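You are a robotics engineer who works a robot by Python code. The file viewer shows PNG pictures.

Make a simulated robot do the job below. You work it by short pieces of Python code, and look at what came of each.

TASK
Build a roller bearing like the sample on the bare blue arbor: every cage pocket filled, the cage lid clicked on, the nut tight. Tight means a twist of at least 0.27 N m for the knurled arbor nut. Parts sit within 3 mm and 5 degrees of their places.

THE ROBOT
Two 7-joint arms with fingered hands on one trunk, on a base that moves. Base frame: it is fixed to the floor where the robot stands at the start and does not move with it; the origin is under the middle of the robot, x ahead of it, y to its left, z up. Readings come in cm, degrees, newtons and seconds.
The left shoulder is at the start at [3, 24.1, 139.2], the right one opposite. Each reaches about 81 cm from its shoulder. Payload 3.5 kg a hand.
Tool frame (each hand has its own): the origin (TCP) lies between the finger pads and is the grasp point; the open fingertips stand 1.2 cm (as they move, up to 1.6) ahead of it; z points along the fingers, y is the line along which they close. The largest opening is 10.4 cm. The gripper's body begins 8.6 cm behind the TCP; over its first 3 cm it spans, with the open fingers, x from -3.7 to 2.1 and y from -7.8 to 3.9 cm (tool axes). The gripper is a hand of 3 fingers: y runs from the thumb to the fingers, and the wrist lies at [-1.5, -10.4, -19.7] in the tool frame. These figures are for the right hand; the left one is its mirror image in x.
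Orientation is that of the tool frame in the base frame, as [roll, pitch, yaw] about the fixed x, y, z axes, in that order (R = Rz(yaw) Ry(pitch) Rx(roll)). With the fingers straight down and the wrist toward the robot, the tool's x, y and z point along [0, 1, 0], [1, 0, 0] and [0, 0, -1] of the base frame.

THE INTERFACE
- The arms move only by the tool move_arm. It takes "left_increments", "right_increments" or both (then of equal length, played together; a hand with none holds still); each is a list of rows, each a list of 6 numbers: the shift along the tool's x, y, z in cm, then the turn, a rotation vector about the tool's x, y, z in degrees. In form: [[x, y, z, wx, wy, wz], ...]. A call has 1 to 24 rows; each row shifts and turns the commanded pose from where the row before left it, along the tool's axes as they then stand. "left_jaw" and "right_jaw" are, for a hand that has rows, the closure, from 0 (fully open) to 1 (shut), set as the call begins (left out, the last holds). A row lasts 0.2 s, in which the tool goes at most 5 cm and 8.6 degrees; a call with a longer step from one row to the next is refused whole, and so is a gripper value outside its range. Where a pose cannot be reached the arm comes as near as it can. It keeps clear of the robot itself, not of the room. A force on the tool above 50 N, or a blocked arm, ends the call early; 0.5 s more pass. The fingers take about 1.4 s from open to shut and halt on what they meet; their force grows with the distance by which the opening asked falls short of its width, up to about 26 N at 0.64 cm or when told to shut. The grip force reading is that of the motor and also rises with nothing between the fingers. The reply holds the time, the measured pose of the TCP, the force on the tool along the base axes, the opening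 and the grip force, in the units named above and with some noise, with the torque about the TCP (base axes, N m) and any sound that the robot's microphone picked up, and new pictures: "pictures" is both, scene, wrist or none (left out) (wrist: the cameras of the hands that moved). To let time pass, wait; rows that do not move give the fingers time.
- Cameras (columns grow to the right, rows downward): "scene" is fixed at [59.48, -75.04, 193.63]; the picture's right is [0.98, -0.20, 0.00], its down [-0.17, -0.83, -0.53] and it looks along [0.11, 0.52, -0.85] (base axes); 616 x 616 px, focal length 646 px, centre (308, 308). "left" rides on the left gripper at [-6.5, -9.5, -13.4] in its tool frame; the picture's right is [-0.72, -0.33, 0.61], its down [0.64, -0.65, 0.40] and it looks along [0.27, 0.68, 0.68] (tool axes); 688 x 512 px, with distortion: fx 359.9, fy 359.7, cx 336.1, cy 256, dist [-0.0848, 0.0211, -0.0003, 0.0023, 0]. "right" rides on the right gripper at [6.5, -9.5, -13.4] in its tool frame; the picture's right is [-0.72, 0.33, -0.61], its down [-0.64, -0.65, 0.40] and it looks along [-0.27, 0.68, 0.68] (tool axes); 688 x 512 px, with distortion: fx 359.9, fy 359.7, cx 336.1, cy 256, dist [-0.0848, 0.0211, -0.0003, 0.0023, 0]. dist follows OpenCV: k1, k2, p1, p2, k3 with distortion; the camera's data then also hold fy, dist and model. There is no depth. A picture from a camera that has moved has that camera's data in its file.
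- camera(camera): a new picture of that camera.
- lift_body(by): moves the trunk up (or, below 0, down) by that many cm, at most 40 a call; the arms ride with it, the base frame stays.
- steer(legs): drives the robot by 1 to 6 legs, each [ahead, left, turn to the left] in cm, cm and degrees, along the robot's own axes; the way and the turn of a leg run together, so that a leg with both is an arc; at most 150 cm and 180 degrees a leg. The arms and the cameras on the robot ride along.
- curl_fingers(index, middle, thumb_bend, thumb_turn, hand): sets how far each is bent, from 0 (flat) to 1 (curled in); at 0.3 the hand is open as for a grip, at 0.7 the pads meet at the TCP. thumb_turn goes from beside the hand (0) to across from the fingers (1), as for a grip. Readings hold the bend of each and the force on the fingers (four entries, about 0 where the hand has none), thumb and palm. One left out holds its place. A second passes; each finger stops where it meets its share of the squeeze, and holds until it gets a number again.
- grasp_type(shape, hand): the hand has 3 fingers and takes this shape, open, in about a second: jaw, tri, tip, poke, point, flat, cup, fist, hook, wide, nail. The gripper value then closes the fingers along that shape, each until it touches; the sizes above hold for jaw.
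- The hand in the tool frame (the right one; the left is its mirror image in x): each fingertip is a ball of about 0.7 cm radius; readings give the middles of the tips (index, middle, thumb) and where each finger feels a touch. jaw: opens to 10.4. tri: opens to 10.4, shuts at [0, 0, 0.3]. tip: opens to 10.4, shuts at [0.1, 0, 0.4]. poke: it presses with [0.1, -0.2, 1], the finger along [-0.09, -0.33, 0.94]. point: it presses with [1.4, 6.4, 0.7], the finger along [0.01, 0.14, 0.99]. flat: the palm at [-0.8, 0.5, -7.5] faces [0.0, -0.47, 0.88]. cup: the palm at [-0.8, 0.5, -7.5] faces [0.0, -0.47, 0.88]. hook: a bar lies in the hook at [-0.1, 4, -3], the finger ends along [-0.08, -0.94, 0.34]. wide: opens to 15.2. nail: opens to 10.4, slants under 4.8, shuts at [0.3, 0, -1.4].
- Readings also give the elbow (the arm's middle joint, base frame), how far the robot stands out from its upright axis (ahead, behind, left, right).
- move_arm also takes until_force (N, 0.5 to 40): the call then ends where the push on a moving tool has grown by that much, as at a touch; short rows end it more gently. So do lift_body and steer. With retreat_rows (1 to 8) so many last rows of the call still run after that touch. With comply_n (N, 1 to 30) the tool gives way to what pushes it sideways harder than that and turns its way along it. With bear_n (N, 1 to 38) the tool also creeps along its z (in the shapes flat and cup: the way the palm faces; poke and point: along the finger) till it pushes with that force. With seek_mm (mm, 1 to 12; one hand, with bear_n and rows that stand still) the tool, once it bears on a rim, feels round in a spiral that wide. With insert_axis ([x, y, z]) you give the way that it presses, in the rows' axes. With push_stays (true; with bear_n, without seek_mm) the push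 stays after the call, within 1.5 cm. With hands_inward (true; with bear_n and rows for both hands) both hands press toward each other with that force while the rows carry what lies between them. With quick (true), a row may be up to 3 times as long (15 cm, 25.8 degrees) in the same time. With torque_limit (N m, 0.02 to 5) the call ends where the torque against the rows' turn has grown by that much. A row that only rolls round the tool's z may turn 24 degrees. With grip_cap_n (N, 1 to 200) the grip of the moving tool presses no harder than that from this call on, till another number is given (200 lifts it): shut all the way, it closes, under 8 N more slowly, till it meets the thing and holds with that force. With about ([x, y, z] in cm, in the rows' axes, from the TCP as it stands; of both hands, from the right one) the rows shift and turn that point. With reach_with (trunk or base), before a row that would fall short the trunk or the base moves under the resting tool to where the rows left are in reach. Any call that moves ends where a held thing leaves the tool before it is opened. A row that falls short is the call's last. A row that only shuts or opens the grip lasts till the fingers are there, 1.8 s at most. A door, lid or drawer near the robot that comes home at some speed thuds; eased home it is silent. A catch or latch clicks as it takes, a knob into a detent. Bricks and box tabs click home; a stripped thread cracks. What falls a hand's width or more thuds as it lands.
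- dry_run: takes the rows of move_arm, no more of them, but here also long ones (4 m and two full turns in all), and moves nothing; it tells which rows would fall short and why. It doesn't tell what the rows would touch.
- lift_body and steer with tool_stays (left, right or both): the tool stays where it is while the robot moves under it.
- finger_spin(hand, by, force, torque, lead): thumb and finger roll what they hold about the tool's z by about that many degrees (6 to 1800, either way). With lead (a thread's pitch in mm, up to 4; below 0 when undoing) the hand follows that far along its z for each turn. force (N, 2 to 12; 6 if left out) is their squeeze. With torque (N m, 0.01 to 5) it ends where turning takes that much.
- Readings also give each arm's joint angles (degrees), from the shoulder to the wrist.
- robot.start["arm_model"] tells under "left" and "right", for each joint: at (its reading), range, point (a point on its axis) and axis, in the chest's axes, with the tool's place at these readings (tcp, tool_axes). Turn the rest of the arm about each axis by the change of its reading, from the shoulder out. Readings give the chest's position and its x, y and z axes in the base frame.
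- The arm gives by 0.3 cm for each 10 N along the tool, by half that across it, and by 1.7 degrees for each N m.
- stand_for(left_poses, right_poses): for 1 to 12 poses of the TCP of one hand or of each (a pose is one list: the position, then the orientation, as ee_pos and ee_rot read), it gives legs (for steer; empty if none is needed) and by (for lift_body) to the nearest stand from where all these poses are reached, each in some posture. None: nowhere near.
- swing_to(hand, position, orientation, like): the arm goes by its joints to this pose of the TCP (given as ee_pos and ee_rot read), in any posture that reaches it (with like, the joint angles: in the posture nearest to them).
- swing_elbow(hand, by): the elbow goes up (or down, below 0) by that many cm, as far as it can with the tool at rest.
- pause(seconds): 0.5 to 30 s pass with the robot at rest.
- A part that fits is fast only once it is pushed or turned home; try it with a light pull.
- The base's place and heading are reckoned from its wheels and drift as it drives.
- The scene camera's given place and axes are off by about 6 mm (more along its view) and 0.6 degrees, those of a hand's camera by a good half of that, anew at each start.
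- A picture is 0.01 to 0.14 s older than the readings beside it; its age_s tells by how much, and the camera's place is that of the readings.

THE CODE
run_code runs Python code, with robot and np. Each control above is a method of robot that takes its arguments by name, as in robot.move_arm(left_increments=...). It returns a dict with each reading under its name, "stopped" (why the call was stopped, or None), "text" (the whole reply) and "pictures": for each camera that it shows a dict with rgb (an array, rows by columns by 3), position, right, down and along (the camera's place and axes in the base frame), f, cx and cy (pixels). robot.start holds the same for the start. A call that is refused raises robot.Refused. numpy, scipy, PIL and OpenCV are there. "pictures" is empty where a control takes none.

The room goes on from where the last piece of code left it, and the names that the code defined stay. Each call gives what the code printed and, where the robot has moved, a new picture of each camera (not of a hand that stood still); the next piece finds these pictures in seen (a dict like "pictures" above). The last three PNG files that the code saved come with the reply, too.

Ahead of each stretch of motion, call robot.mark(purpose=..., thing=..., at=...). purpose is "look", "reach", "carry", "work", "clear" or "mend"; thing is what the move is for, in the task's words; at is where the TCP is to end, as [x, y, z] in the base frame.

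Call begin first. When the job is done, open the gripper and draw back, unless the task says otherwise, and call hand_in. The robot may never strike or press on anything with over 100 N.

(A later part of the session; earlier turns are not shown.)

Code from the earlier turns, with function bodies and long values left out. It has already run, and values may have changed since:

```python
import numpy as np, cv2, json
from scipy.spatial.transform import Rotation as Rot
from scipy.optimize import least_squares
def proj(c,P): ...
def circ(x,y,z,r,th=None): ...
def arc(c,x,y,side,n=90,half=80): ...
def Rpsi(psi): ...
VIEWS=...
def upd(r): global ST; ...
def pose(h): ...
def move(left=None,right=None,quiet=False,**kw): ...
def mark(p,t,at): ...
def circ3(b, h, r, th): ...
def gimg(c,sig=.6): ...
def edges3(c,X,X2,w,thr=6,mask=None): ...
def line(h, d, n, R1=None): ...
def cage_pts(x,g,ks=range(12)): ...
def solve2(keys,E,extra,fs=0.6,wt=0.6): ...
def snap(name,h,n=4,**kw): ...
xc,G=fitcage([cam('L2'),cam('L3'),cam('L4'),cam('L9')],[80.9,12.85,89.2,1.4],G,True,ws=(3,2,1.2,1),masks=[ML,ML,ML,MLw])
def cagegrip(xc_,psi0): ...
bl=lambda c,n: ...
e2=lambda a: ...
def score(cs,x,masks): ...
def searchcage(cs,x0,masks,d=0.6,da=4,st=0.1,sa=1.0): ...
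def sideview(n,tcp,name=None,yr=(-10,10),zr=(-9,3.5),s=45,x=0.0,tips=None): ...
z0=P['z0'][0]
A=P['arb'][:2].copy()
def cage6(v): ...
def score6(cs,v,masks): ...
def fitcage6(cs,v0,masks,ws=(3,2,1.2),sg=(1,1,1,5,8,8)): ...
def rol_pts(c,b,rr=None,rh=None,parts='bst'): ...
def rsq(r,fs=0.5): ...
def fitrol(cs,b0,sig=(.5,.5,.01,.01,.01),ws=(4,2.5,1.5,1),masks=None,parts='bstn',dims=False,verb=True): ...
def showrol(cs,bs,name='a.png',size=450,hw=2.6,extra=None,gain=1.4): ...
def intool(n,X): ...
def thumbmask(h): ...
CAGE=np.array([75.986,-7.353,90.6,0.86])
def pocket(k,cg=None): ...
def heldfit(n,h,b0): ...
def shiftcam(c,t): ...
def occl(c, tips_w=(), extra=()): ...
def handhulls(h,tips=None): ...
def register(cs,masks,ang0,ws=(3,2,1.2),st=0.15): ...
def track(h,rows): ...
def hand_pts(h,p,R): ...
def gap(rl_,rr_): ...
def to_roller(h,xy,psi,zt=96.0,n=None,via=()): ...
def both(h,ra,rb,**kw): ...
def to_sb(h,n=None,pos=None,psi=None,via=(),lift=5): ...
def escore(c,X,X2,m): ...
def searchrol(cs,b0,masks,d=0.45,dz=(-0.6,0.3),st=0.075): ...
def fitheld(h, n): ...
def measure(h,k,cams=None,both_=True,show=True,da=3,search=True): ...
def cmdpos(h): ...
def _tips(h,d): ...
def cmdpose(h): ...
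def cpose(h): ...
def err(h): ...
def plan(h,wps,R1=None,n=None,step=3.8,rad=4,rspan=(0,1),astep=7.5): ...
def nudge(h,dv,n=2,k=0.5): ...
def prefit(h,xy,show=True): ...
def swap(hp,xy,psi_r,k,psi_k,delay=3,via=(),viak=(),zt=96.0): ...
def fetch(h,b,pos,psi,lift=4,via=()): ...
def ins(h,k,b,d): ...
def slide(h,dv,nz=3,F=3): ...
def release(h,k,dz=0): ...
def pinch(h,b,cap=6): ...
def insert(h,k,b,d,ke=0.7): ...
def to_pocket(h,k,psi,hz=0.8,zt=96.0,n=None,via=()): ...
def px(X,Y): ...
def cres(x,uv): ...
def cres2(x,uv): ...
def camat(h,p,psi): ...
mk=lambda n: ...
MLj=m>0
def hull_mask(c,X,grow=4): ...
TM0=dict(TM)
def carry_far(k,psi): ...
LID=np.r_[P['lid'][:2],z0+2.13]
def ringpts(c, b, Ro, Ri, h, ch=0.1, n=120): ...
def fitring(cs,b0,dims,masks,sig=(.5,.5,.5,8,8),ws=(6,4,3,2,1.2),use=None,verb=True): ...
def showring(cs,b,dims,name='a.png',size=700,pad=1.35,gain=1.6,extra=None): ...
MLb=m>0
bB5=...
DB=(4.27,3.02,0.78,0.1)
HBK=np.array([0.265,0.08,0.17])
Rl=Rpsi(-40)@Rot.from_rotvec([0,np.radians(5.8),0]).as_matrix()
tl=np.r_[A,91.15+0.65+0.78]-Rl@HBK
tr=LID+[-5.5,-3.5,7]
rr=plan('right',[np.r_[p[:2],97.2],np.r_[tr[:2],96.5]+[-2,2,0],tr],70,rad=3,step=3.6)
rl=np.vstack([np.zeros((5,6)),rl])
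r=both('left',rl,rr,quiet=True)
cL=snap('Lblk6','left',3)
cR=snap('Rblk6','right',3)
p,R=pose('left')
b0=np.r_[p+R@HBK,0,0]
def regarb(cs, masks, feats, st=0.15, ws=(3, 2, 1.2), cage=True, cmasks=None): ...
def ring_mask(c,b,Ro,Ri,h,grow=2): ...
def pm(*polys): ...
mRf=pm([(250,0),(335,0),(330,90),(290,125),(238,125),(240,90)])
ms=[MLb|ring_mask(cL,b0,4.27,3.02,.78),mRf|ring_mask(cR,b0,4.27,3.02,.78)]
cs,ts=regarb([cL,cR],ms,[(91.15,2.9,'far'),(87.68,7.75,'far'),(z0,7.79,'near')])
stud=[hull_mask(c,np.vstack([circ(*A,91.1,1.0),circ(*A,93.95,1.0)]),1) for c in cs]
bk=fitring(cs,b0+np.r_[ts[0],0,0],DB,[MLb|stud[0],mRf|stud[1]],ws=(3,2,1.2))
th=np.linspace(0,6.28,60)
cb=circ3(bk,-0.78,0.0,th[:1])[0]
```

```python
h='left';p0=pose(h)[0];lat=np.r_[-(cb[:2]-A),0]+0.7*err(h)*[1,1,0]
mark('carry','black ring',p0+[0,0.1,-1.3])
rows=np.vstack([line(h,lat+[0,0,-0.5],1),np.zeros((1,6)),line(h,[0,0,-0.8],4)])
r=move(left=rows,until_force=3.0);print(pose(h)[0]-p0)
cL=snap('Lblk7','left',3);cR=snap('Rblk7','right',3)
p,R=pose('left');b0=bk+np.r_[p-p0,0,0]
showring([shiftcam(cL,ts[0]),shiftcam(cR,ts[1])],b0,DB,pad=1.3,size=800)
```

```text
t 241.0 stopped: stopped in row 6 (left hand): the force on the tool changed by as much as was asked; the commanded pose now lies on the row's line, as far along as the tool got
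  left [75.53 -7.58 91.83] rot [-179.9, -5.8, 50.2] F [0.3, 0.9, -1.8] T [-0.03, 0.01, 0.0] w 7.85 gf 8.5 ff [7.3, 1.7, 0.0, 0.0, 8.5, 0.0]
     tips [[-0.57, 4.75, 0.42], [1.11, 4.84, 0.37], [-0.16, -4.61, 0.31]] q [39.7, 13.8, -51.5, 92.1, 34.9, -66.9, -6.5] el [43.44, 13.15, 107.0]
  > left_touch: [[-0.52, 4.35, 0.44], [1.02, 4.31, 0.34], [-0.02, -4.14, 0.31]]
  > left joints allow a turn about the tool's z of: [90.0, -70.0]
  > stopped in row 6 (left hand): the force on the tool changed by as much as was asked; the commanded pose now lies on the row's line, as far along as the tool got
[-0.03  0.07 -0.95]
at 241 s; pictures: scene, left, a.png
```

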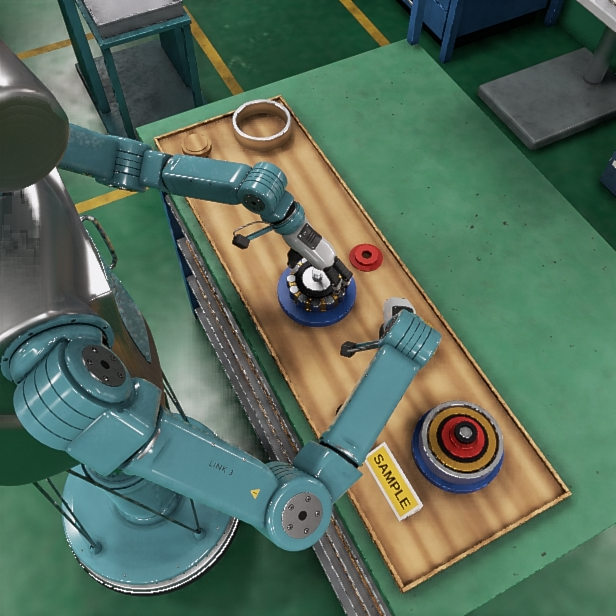

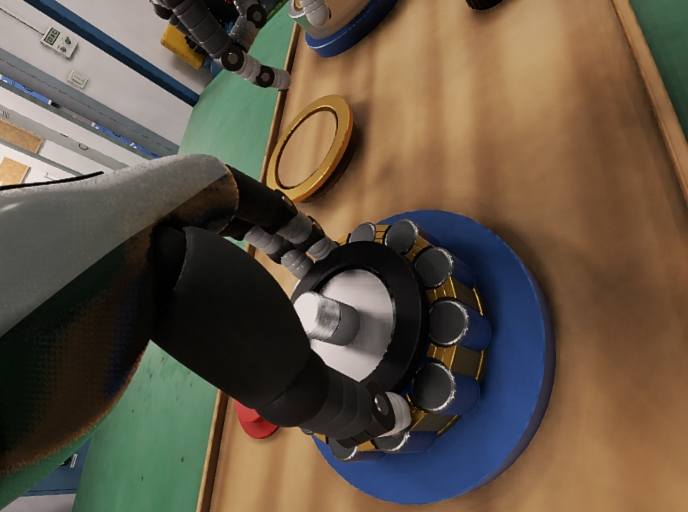

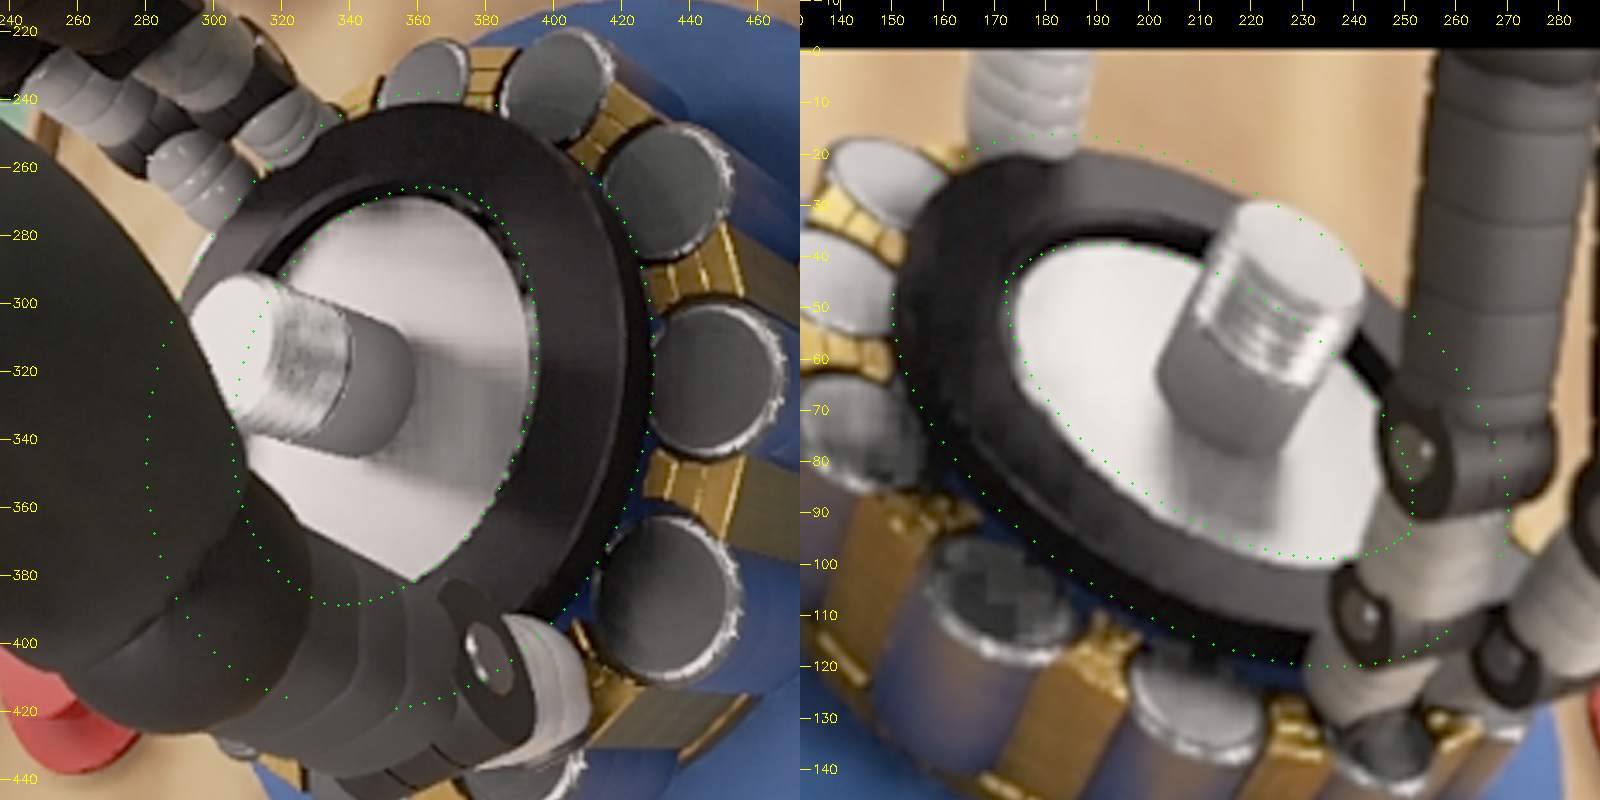

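```python
DB=(4.23,3.02,0.76,0.1)
mRf=pm([(245,0),(335,0),(330,100),(285,140),(228,135),(232,95)])
b0[2]-=0.2
ms=[MLb|ring_mask(cL,b0,4.27,3.02,.78),mRf|ring_mask(cR,b0,4.27,3.02,.78)]
cs,ts=regarb([cL,cR],ms,[(87.68,7.75,'far'),(z0,7.79,'near')])
stud=[hull_mask(c,np.vstack([circ(*A,91.1,1.0),circ(*A,93.95,1.0)]),1) for c in cs]
bk=fitring(cs,b0,DB,[MLb|stud[0],mRf|stud[1]],ws=(3,2,1.2),use=(0,1))
print(bk[:2]-A)
showring(cs,bk,DB,pad=1.3,size=800)
```

```text
reg [ 0.108  0.008 -0.128] 90 0.41
reg [ 0.087 -0.115  0.113] 124 0.37
ring [75.861 -7.413 91.624  2.903 -1.695] n 63 med 0.3
[-0.087 -0.033]
at 241 s; pictures: a.png
```

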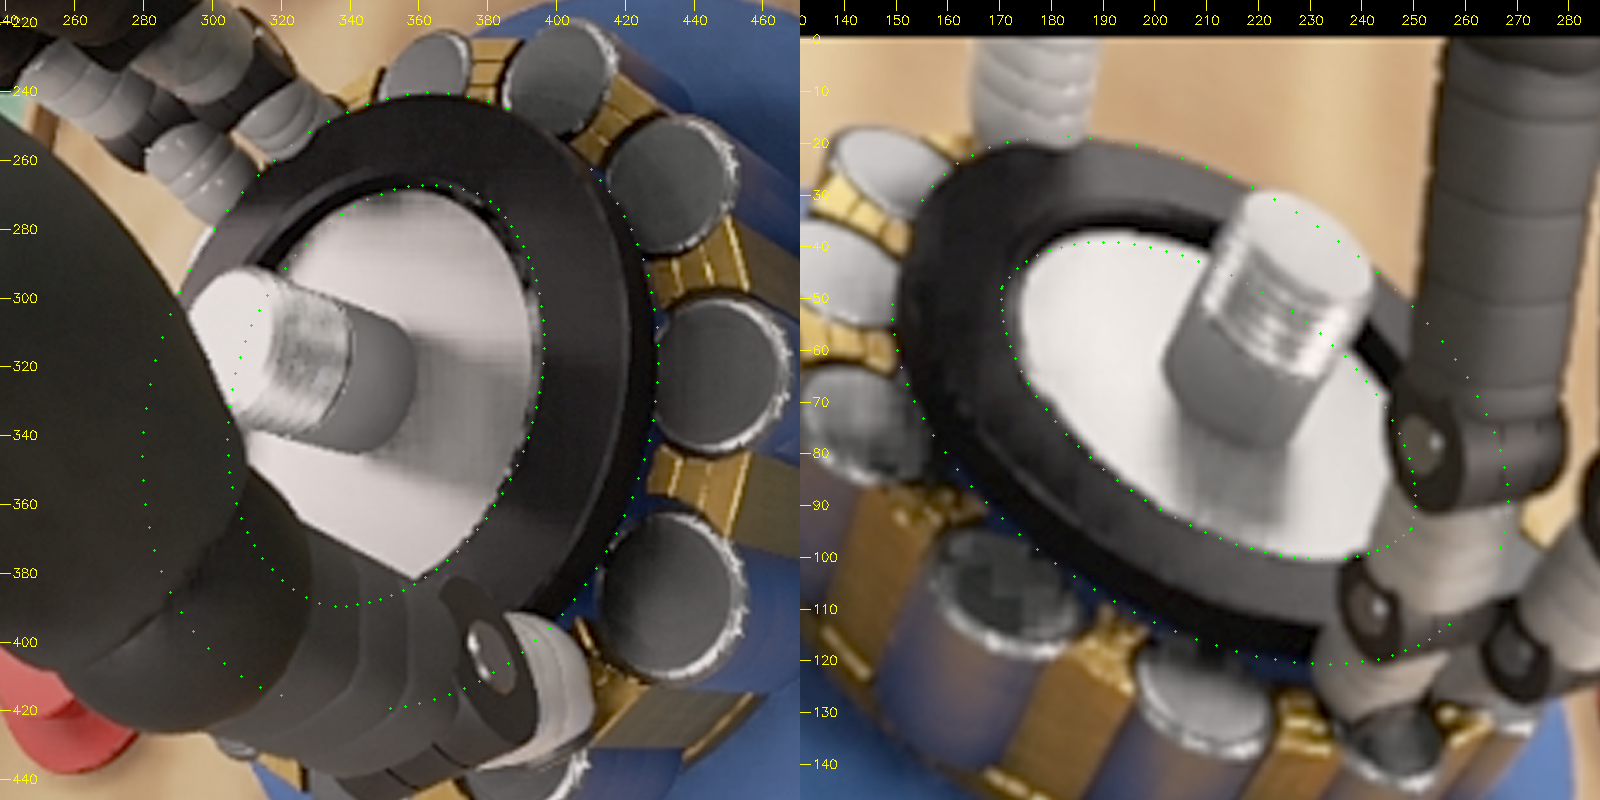

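```python
mark('clear','black ring',pose('left')[0])
r=move(left=np.zeros((1,6)),left_jaw=0.08)
cL=snap('Lblk8','left',3);cR=snap('Rblk8','right',3)
b0=np.r_[A,91.25,0,0]
ms=[MLj|ring_mask(cL,b0,4.27,3.02,.78),mRf|ring_mask(cR,b0,4.27,3.02,.78)]
cs,ts=regarb([cL,cR],ms,[(87.68,7.75,'far'),(z0,7.79,'near')])
stud=[hull_mask(c,np.vstack([circ(*A,91.1,1.0),circ(*A,93.95,1.0)]),1) for c in cs]
bk=fitring(cs,b0,DB,[MLj|stud[0],mRf|stud[1]],ws=(4,3,2,1.2),use=(0,1))
print(bk[:2]-A)
showring(cs,bk,DB,pad=1.3,size=800)
```

```text
t 242.2 stopped: None
  left [75.45 -7.51 91.73] rot [-179.9, -5.8, 50.2] F [0.5, 0.0, 0.4] T [0.0, -0.01, 0.0] w 9.43 gf 0.0 ff [0.0, 0.0, 0.1, 0.1, 0.0, 0.0]
     tips [[-0.62, 5.54, 0.37], [1.07, 5.52, 0.43], [0.05, -5.58, 0.34]] q [39.6, 14.0, -51.5, 92.3, 34.8, -66.9, -6.4] el [43.67, 13.05, 106.72]
  > left_mean force: [-0.07, 0.13, -0.44]
  > right_mean force: [-0.18, -0.16, -0.02]
  > left joints allow a turn about the tool's z of: [90.0, -70.0]
reg [ 0.18  -0.047 -0.069] 91 0.38
reg [ 0.092 -0.123  0.119] 123 0.33
ring [75.887 -7.342 91.376  0.138  0.034] n 66 med 0.41
[-0.062  0.038]
at 242 s; pictures: scene, left, a.png
```

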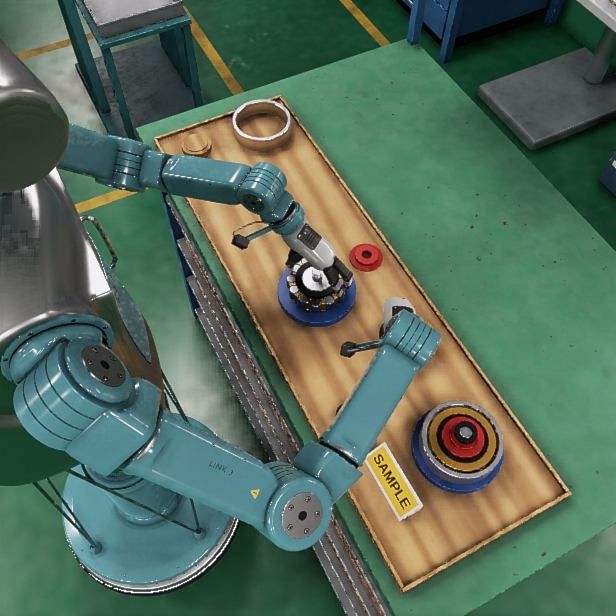

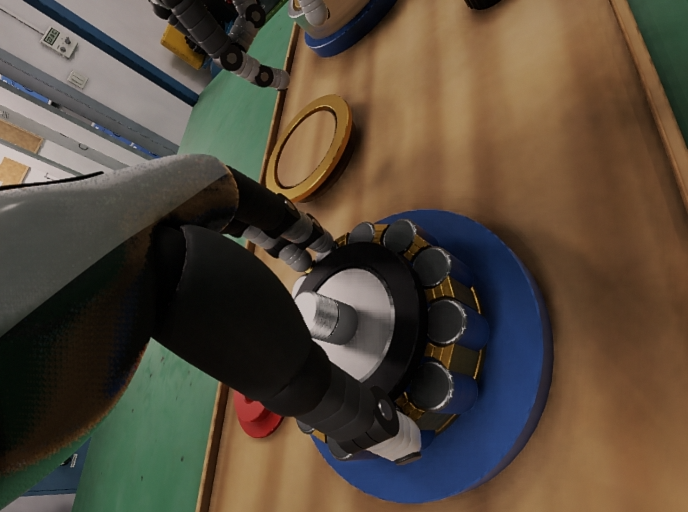

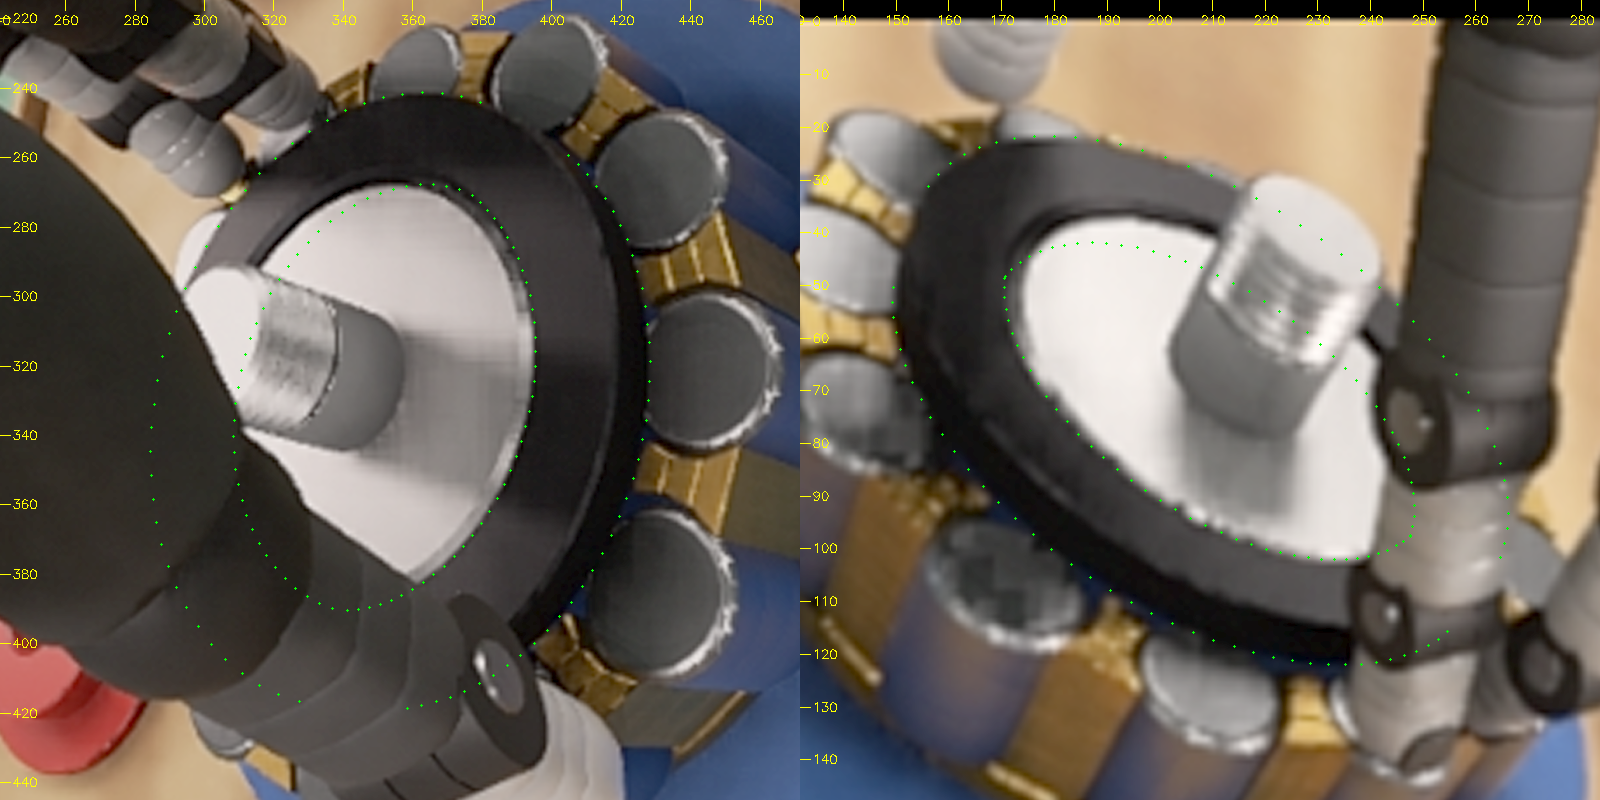

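```python
for n,v in VIEWS.items():
    if 'tips' in v and v['tips'][0][1]>4.5: print(n,v['tips'].tolist())
DL=(5.52,4.31,0.5,0.05)
mLl=MLj|pm([(235,165),(340,215),(335,280),(230,280)])
mRl=TM0['right']|pm([(325,290),(440,190),(470,260),(370,330),(330,310)])
for h_ in (0.45,0.55,0.65):
    DL=(5.52,4.31,h_,0.05);bl_=fitring([cs[0],cs[1]],np.r_[LID,0,0],DL,[mLl,mRl],sig=(.5,.5,.5,.01,.01),use=(0,1),ws=(3,2,1.2))
DL=(5.52,4.31,0.55,0.05);bl_=fitring([cs[0],cs[1]],np.r_[LID,0,0],DL,[mLl,mRl],sig=(.5,.5,.5,.01,.01),use=(0,1),ws=(3,2,1.2))
showring(cs,bl_,DL,pad=1.3,size=800,gain=1.4)
```

```text
L3 [[-0.64, 5.77, 0.34], [1.1, 5.93, 0.4], [-0.03, -5.87, 0.2]]
L4 [[-0.6, 5.6, 0.39], [1.1, 5.67, 0.42], [0.0, -5.68, 0.19]]
R6 [[0.64, 5.76, 0.24], [-1.07, 5.9, 0.45], [-0.02, -5.87, 0.12]]
R7 [[0.64, 5.76, 0.24], [-1.07, 5.9, 0.45], [-0.02, -5.87, 0.12]]
R8 [[0.64, 5.76, 0.24], [-1.07, 5.9, 0.45], [-0.02, -5.87, 0.12]]
L9 [[-0.55, 7.26, -0.72], [1.14, 7.29, -0.51], [-0.05, -7.28, -0.53]]
R9 [[0.64, 5.76, 0.24], [-1.07, 5.9, 0.45], [-0.02, -5.87, 0.12]]
L10 [[-0.65, 4.84, 0.63], [1.06, 6.06, 0.4], [0.05, -6.31, -0.11]]
R11 [[0.64, 5.76, 0.24], [-1.07, 5.9, 0.45], [-0.02, -5.87, 0.12]]
Traceback (most recent call last):
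  File "code150", line 2, in <module>
    if 'tips' in v and v['tips'][0][1]>4.5: print(n,v['tips'].tolist())
                       ~~~~~~~~~^^^
TypeError: 'NoneType' object is not subscriptable
at 242 s; pictures: none, as the robot has not moved
```

```python
for n,v in VIEWS.items():
    if v.get('tips') is not None and np.ndim(v['tips'])==2 and v['t']=='left' and v['tips'][0][1]>4.5: print(n,v['tips'].tolist())
mLl=MLj|pm([(235,165),(340,215),(335,280),(230,280)])
mRl=TM0['right']|pm([(325,290),(440,190),(470,260),(370,330),(330,310)])
for h_ in (0.45,0.55,0.65):
    DL=(5.52,4.31,h_,0.05);bl_=fitring([cs[0],cs[1]],np.r_[LID,0,0],DL,[mLl,mRl],sig=(.5,.5,.5,.01,.01),use=(0,1),ws=(3,2,1.2))
DL=(5.52,4.31,0.55,0.05);bl_=fitring([cs[0],cs[1]],np.r_[LID,0,0],DL,[mLl,mRl],sig=(.5,.5,.5,.01,.01),use=(0,1),ws=(3,2,1.2))
showring(cs,bl_,DL,pad=1.3,size=800,gain=1.4)
```

```text
L3 [[-0.64, 5.77, 0.34], [1.1, 5.93, 0.4], [-0.03, -5.87, 0.2]]
L4 [[-0.6, 5.6, 0.39], [1.1, 5.67, 0.42], [0.0, -5.68, 0.19]]
L9 [[-0.55, 7.26, -0.72], [1.14, 7.29, -0.51], [-0.05, -7.28, -0.53]]
L10 [[-0.65, 4.84, 0.63], [1.06, 6.06, 0.4], [0.05, -6.31, -0.11]]
L12 [[-0.66, 7.05, -0.35], [1.15, 7.01, -0.19], [0.04, -7.11, -0.52]]
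L14 [[-0.69, 6.97, -0.41], [1.12, 7.12, -0.34], [-0.14, -7.11, -0.44]]
L15 [[-0.62, 5.42, 0.36], [1.11, 5.53, 0.33], [0.03, -5.6, 0.29]]
L16 [[-0.64, 6.69, -0.11], [1.11, 6.84, -0.07], [0.02, -6.86, -0.43]]
L17 [[-0.58, 5.69, 0.35], [1.16, 5.09, 0.38], [0.07, -6.42, 0.05]]
L20 [[-0.58, 7.39, -0.75], [1.1, 7.65, -0.74], [0.16, -7.55, -0.8]]
L21 [[-0.58, 7.48, -0.76], [1.11, 7.59, -0.73], [0.16, -7.55, -0.8]]
L22 [[-0.58, 7.48, -0.76], [0.88, 2.84, 0.12], [1.34, -4.44, 0.2]]
L23 [[-0.62, 7.28, -0.64], [1.16, 7.32, -0.69], [0.08, -7.36, -0.69]]
L24 [[-0.62, 7.28, -0.64], [1.16, 7.32, -0.69], [0.08, -7.36, -0.69]]
L25 [[-0.65, 6.9, -0.15], [1.28, 6.53, 0.16], [0.03, -5.21, 0.28]]
L26 [[-0.65, 6.9, -0.15], [1.28, 6.53, 0.16], [0.03, -5.21, 0.28]]
L27 [[-0.65, 6.9, -0.15], [1.28, 6.53, 0.16], [0.03, -5.21, 0.28]]
L28 [[-0.65, 6.9, -0.15], [1.2, 6.46, 0.21], [0.02, -5.37, 0.28]]
L29 [[-0.08, 5.91, 0.19], [0.89, -0.36, -4.66], [0.05, -6.0, 0.07]]
Lblk1 [[-0.54, 5.67, 0.31], [1.08, 5.6, 0.44], [-0.02, -5.83, 0.19]]
Lblk2 [[-0.58, 5.9, 0.27], [1.08, 5.86, 0.46], [0.01, -5.97, 0.08]]
Lblk3 [[-0.57, 4.81, 0.43], [1.16, 4.91, 0.42], [0.04, -4.78, 0.27]]
Lblk4 [[-0.57, 4.81, 0.43], [1.16, 4.91, 0.42], [0.0, -4.55, 0.37]]
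L79 [[-0.57, 4.75, 0.42], [1.25, 4.85, 0.48], [-0.2, -4.65, 0.29]]
L82 [[-0.57, 4.75, 0.42], [1.1, 4.82, 0.48], [-0.08, -4.74, 0.31]]
Lall [[-0.57, 4.75, 0.42], [1.1, 4.82, 0.48], [-0.08, -4.74, 0.31]]
Lblk5 [[-0.57, 4.75, 0.42], [1.1, 4.82, 0.48], [-0.08, -4.74, 0.31]]
Lblk6 [[-0.57, 4.75, 0.42], [1.11, 4.84, 0.37], [-0.08, -4.74, 0.31]]
Lblk7 [[-0.57, 4.75, 0.42], [1.11, 4.84, 0.37], [-0.16, -4.61, 0.31]]
Lblk8 [[-0.62, 5.54, 0.37], [1.07, 5.52, 0.43], [0.05, -5.58, 0.34]]
ring [ 90.633 -21.798  87.845  -0.     -0.001] n 90 med 0.43
ring [ 90.678 -21.772  87.876  -0.     -0.   ] n 88 med 0.26
ring [ 90.728 -21.786  87.903   0.001   0.001] n 90 med 0.36
ring [ 90.678 -21.772  87.876  -0.     -0.   ] n 88 med 0.26
at 242 s; pictures: a.png
```

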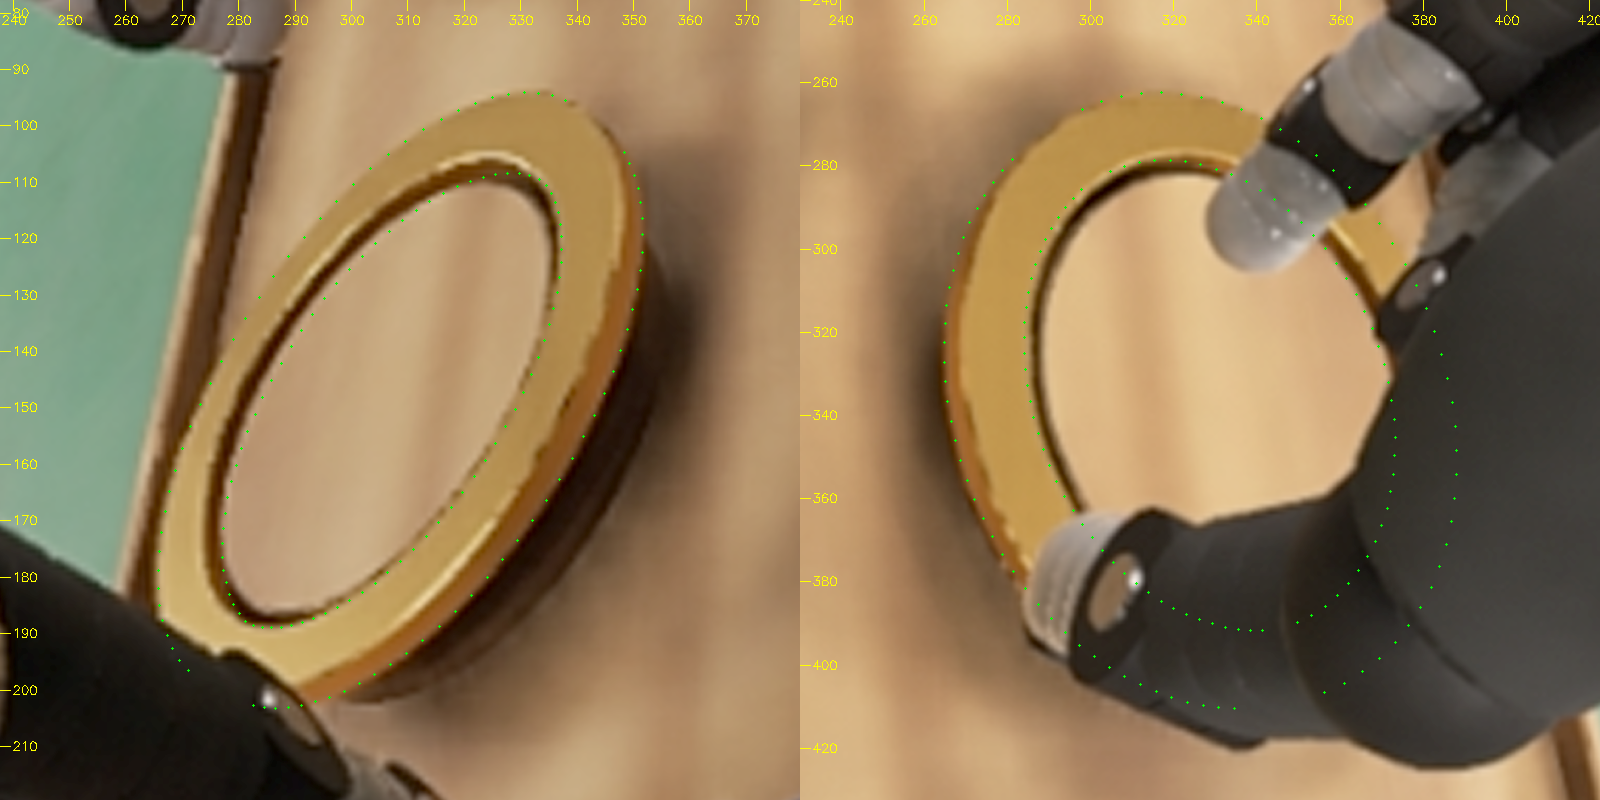

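```python
LID=np.array([90.68,-21.78,87.88]);Rr_=Rpsi(61)
tr=np.r_[(LID-Rr_@[-0.13,0,0])[:2],87.35]
mark('reach','cage lid',tr)
r=upd(robot.grasp_type(shape='wide',hand='right'));print(r['right_fingertips'])
p,R=pose('left');tl=np.array([68.0,11.0,96.5])
rl=plan('left',[p+[0,0,5.2],tl],-42,rad=2.2,step=3.4,rspan=(.3,1))
rr=plan('right',[np.r_[tr[:2],93.0],tr],Rr_,rad=3,n=len(rl),rspan=(0,.6))
print(len(rl))
r=both('left',rl,rr,right_jaw=0.15)
cR=snap('Rlid1','right',3);cL=snap('Llid1','left',3)
mRw=pm([(688,150),(430,165),(372,215),(335,205),(322,232),(362,272),(392,270),(385,300),(368,345),(335,385),(290,415),(240,455),(235,500),(300,500),(400,440),(688,512)])
b1=fitring([cR],np.r_[LID,0,0],DL,[mRw],sig=(.5,.5,.02,.01,.01),use=(0,1),ws=(4,3,2,1.2))
p,R=pose('right');print('in tool',R.T@(b1[:3]-p),err('right'))
showring([cR],b1,DL,pad=1.5,size=900,gain=1.4)
```

```text
[[0.54, 8.16, -1.29], [-1.15, 7.59, -0.98], [-0.08, -8.12, -1.28]]
10
gap 10.7 rows 10 10
t 245.4 stopped: None
  left [68.25 11.04 96.22] rot [179.8, -0.3, 48.2] F [-1.1, 0.7, -0.4] T [0.0, 0.01, 0.0] w 9.36 gf 0.1 ff [0.0, 0.0, 0.0, 0.0, 0.0, 0.0]
     tips [[-0.63, 5.42, 0.42], [1.07, 5.52, 0.43], [0.05, -5.58, 0.34]] q [33.5, 42.9, -33.7, 103.8, 67.2, -69.4, -25.1] el [34.26, 25.23, 111.26]
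  right [ 90.54 -21.71  87.31] rot [179.9, -0.2, 151.3] F [-0.2, 0.6, -0.7] T [-0.02, -0.02, 0.04] w 12.78 gf 0.1 ff [0.0, 0.1, 0.0, 0.1, 0.0, 0.0]
     tips [[0.68, 7.25, -0.58], [-1.11, 7.21, -0.38], [0.01, -7.2, -0.48]] q [43.9, 22.7, -37.7, 63.4, 56.8, -55.8, -30.3] el [63.8, -46.9, 109.42]
  > left joints allow a turn about the tool's z of: [160.0, -130.0]
  > right joints allow a turn about the tool's z of: [120.0, -30.0]
ring [ 90.727 -21.656  87.884   0.      0.   ] n 23 med 0.35
in tool [-0.136  0.138 -0.574] [-0.095  0.003  0.015]
at 245 s; pictures: scene, right, left, a.png
```

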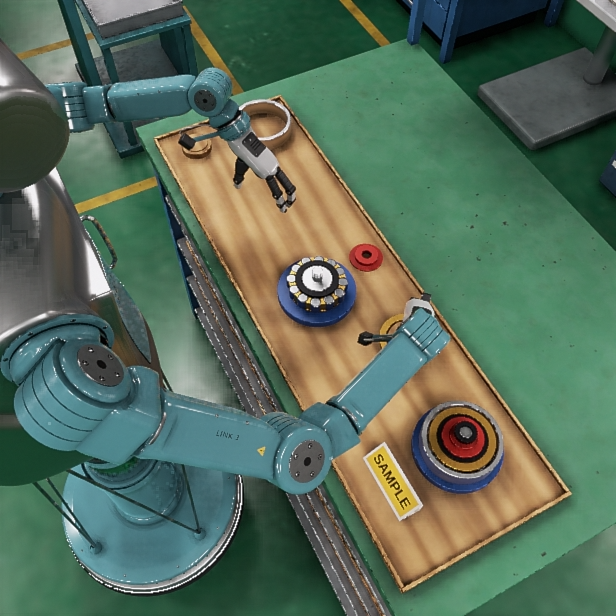

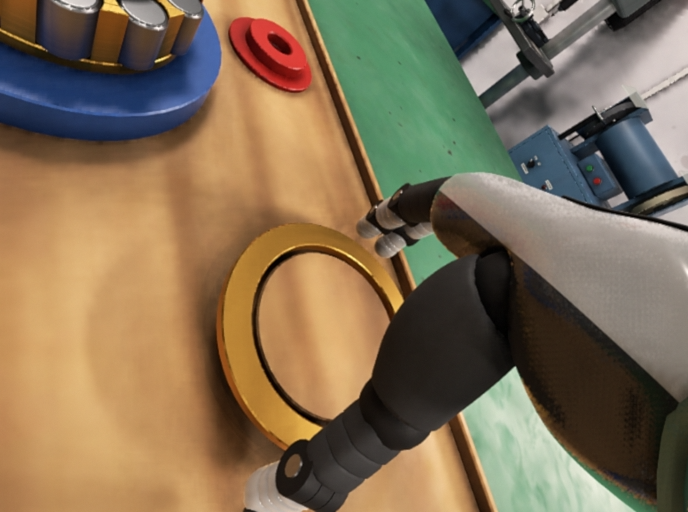

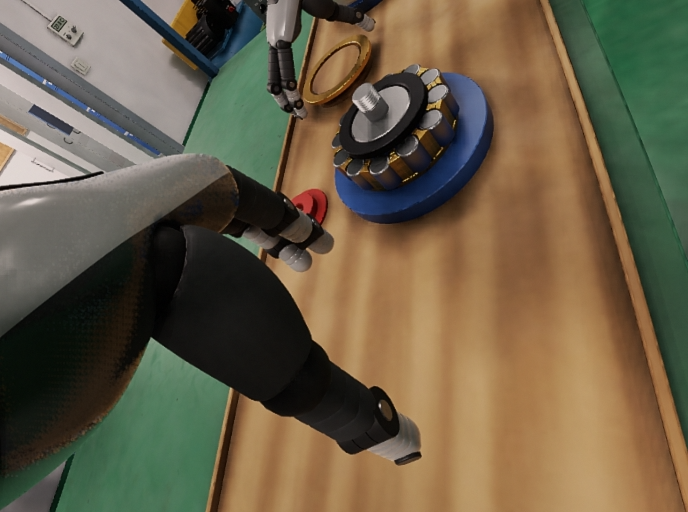

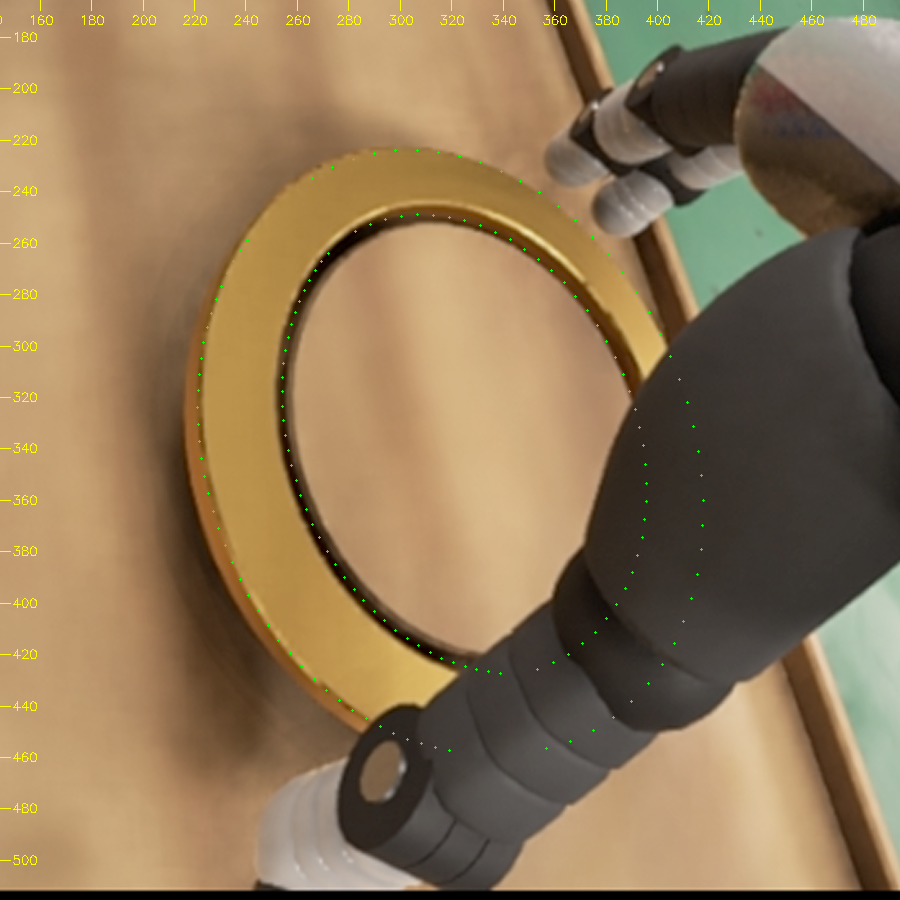

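```python
for s in ([0,0,0],[-0.2,0,0],[-0.2,0,0.15]):
    b1=fitring([cR],np.r_[LID+s,0,0],DL,[mRw],sig=(.5,.5,.3,.01,.01),use=(0,1),ws=(7,5,3,2,1.2));print('in tool',R.T@(b1[:3]-p))
showring([cR,cL],b1,DL,pad=1.3,size=800,gain=1.4)
```

```text
ring [ 90.654 -21.749  88.156  -0.      0.   ] n 25 med 0.35
in tool [-0.116  0.022 -0.846]
ring [ 90.438 -21.806  88.135   0.     -0.   ] n 38 med 0.24
in tool [ 0.046 -0.132 -0.825]
ring [ 90.439 -21.806  88.131   0.     -0.   ] n 38 med 0.23
in tool [ 0.045 -0.131 -0.821]
at 245 s; pictures: a.png
```

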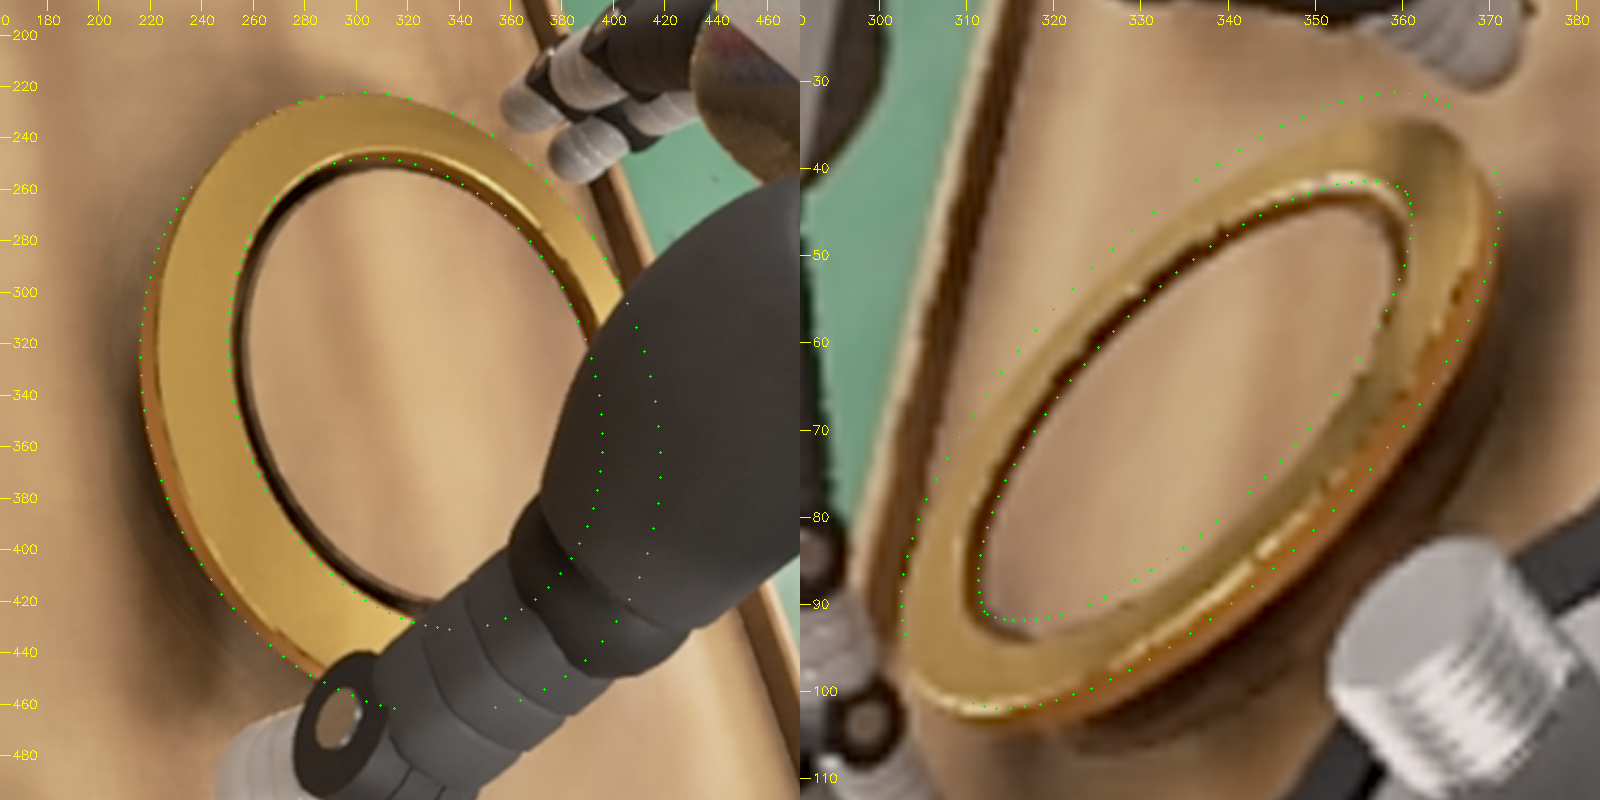

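```python
mL2=pm([(345,75),(400,75),(400,120),(345,120)],[(280,60),(303,60),(303,120),(280,120)])
for Ro,h_ in ((5.52,0.55),(5.58,0.55),(5.52,0.65)):
    DL=(Ro,4.31,h_,0.05)
    b1=fitring([cR,cL],np.r_[LID+[-0.12,0,0.05],0,0],DL,[mRw,mL2],sig=(.5,.5,.3,.01,.01),use=(0,1,2),ws=(4,3,2,1.2));print(Ro,h_,'in tool',R.T@(b1[:3]-p))
DL=(5.54,4.31,0.58,0.05);b1=fitring([cR,cL],np.r_[LID+[-0.12,0,0.05],0,0],DL,[mRw,mL2],sig=(.5,.5,.3,.01,.01),use=(0,1,2),ws=(4,3,2,1.2));print('in tool',R.T@(b1[:3]-p))
showring([cR,cL],b1,DL,pad=1.2,size=800,gain=1.0)
```

```text
ring [ 90.622 -21.705  87.856   0.      0.   ] n 120 med 0.26
5.52 0.55 in tool [-0.067  0.045 -0.546]
ring [ 90.603 -21.708  87.871   0.001   0.   ] n 158 med 0.36
5.58 0.55 in tool [-0.053  0.033 -0.562]
ring [ 90.56  -21.695  87.93    0.001   0.001] n 153 med 0.47
5.52 0.65 in tool [-0.008  0.024 -0.62 ]
ring [ 90.588 -21.691  87.891   0.001   0.   ] n 151 med 0.4
in tool [-0.031  0.041 -0.581]
at 245 s; pictures: a.png
```

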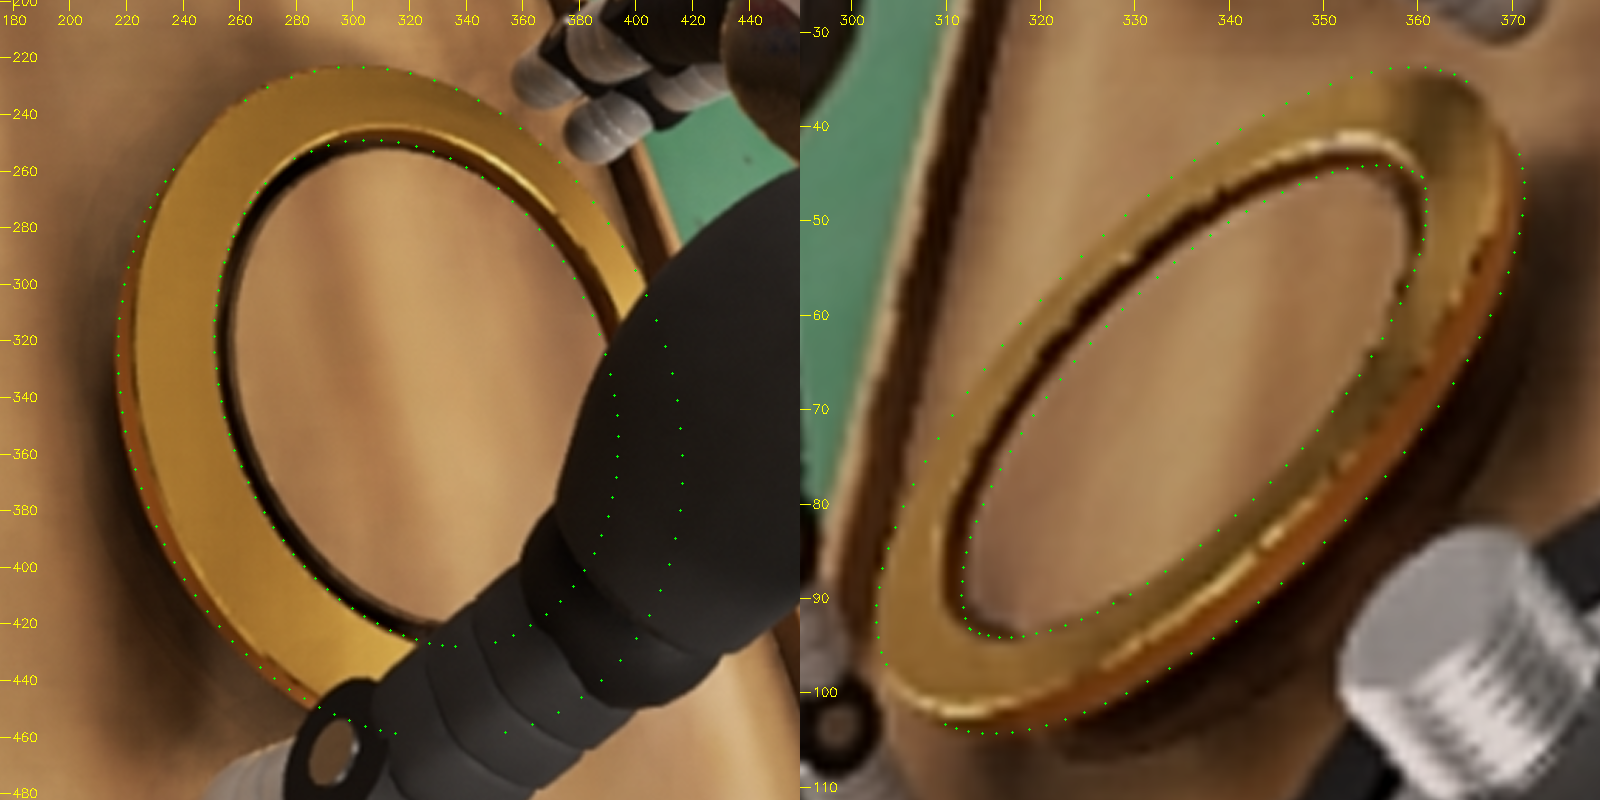

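```python
mark('reach','cage lid',pose('right')[0])
r=move(right=np.zeros((1,6)),right_jaw=0.5,grip_cap_n=12)
cR=snap('Rlid2','right',3);cL=snap('Llid2','left',3)
DL=(5.53,4.31,0.55,0.05)
mRw=pm([(688,150),(430,165),(372,215),(340,205),(335,245),(372,282),(398,280),(385,300),(368,335),(335,375),(285,415),(245,435),(245,490),(300,490),(400,440),(688,512)])
b2=fitring([cR,cL],b1,DL,[mRw,mL2],sig=(.5,.5,.3,2,2),use=(0,1,2),ws=(4,3,2,1.2));p,R=pose('right');print('in tool',R.T@(b2[:3]-p))
showring([cR,cL],b2,DL,pad=1.4,size=800,gain=1.2)
```

```text
t 246.9 stopped: None
  right [ 90.46 -21.72  87.45] rot [-179.9, -0.2, 151.2] F [-1.4, -1.7, 2.7] T [-0.14, 0.04, 0.02] w 10.44 gf 12.1 ff [9.6, 3.5, 0.0, 0.0, 14.8, 0.0]
     tips [[0.62, 6.1, 0.23], [-1.14, 5.7, 0.41], [-0.02, -6.28, -0.05]] q [44.1, 22.8, -37.8, 63.6, 56.6, -56.2, -30.0] el [63.72, -46.87, 110.06]
  > left_mean force: [0.01, 0.02, -0.01]
  > right_mean force: [-0.65, -0.5, 1.82]
  > right_touch: [[0.65, 5.43, -0.51], [-1.01, 5.31, 0.04], [-0.01, -5.73, -0.38]]
  > right joints allow a turn about the tool's z of: [120.0, -30.0]
ring [ 90.621 -21.563  87.65    5.077   2.238] n 128 med 0.38
in tool [-0.065  0.215 -0.2  ]
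at 247 s; pictures: scene, right, a.png
```

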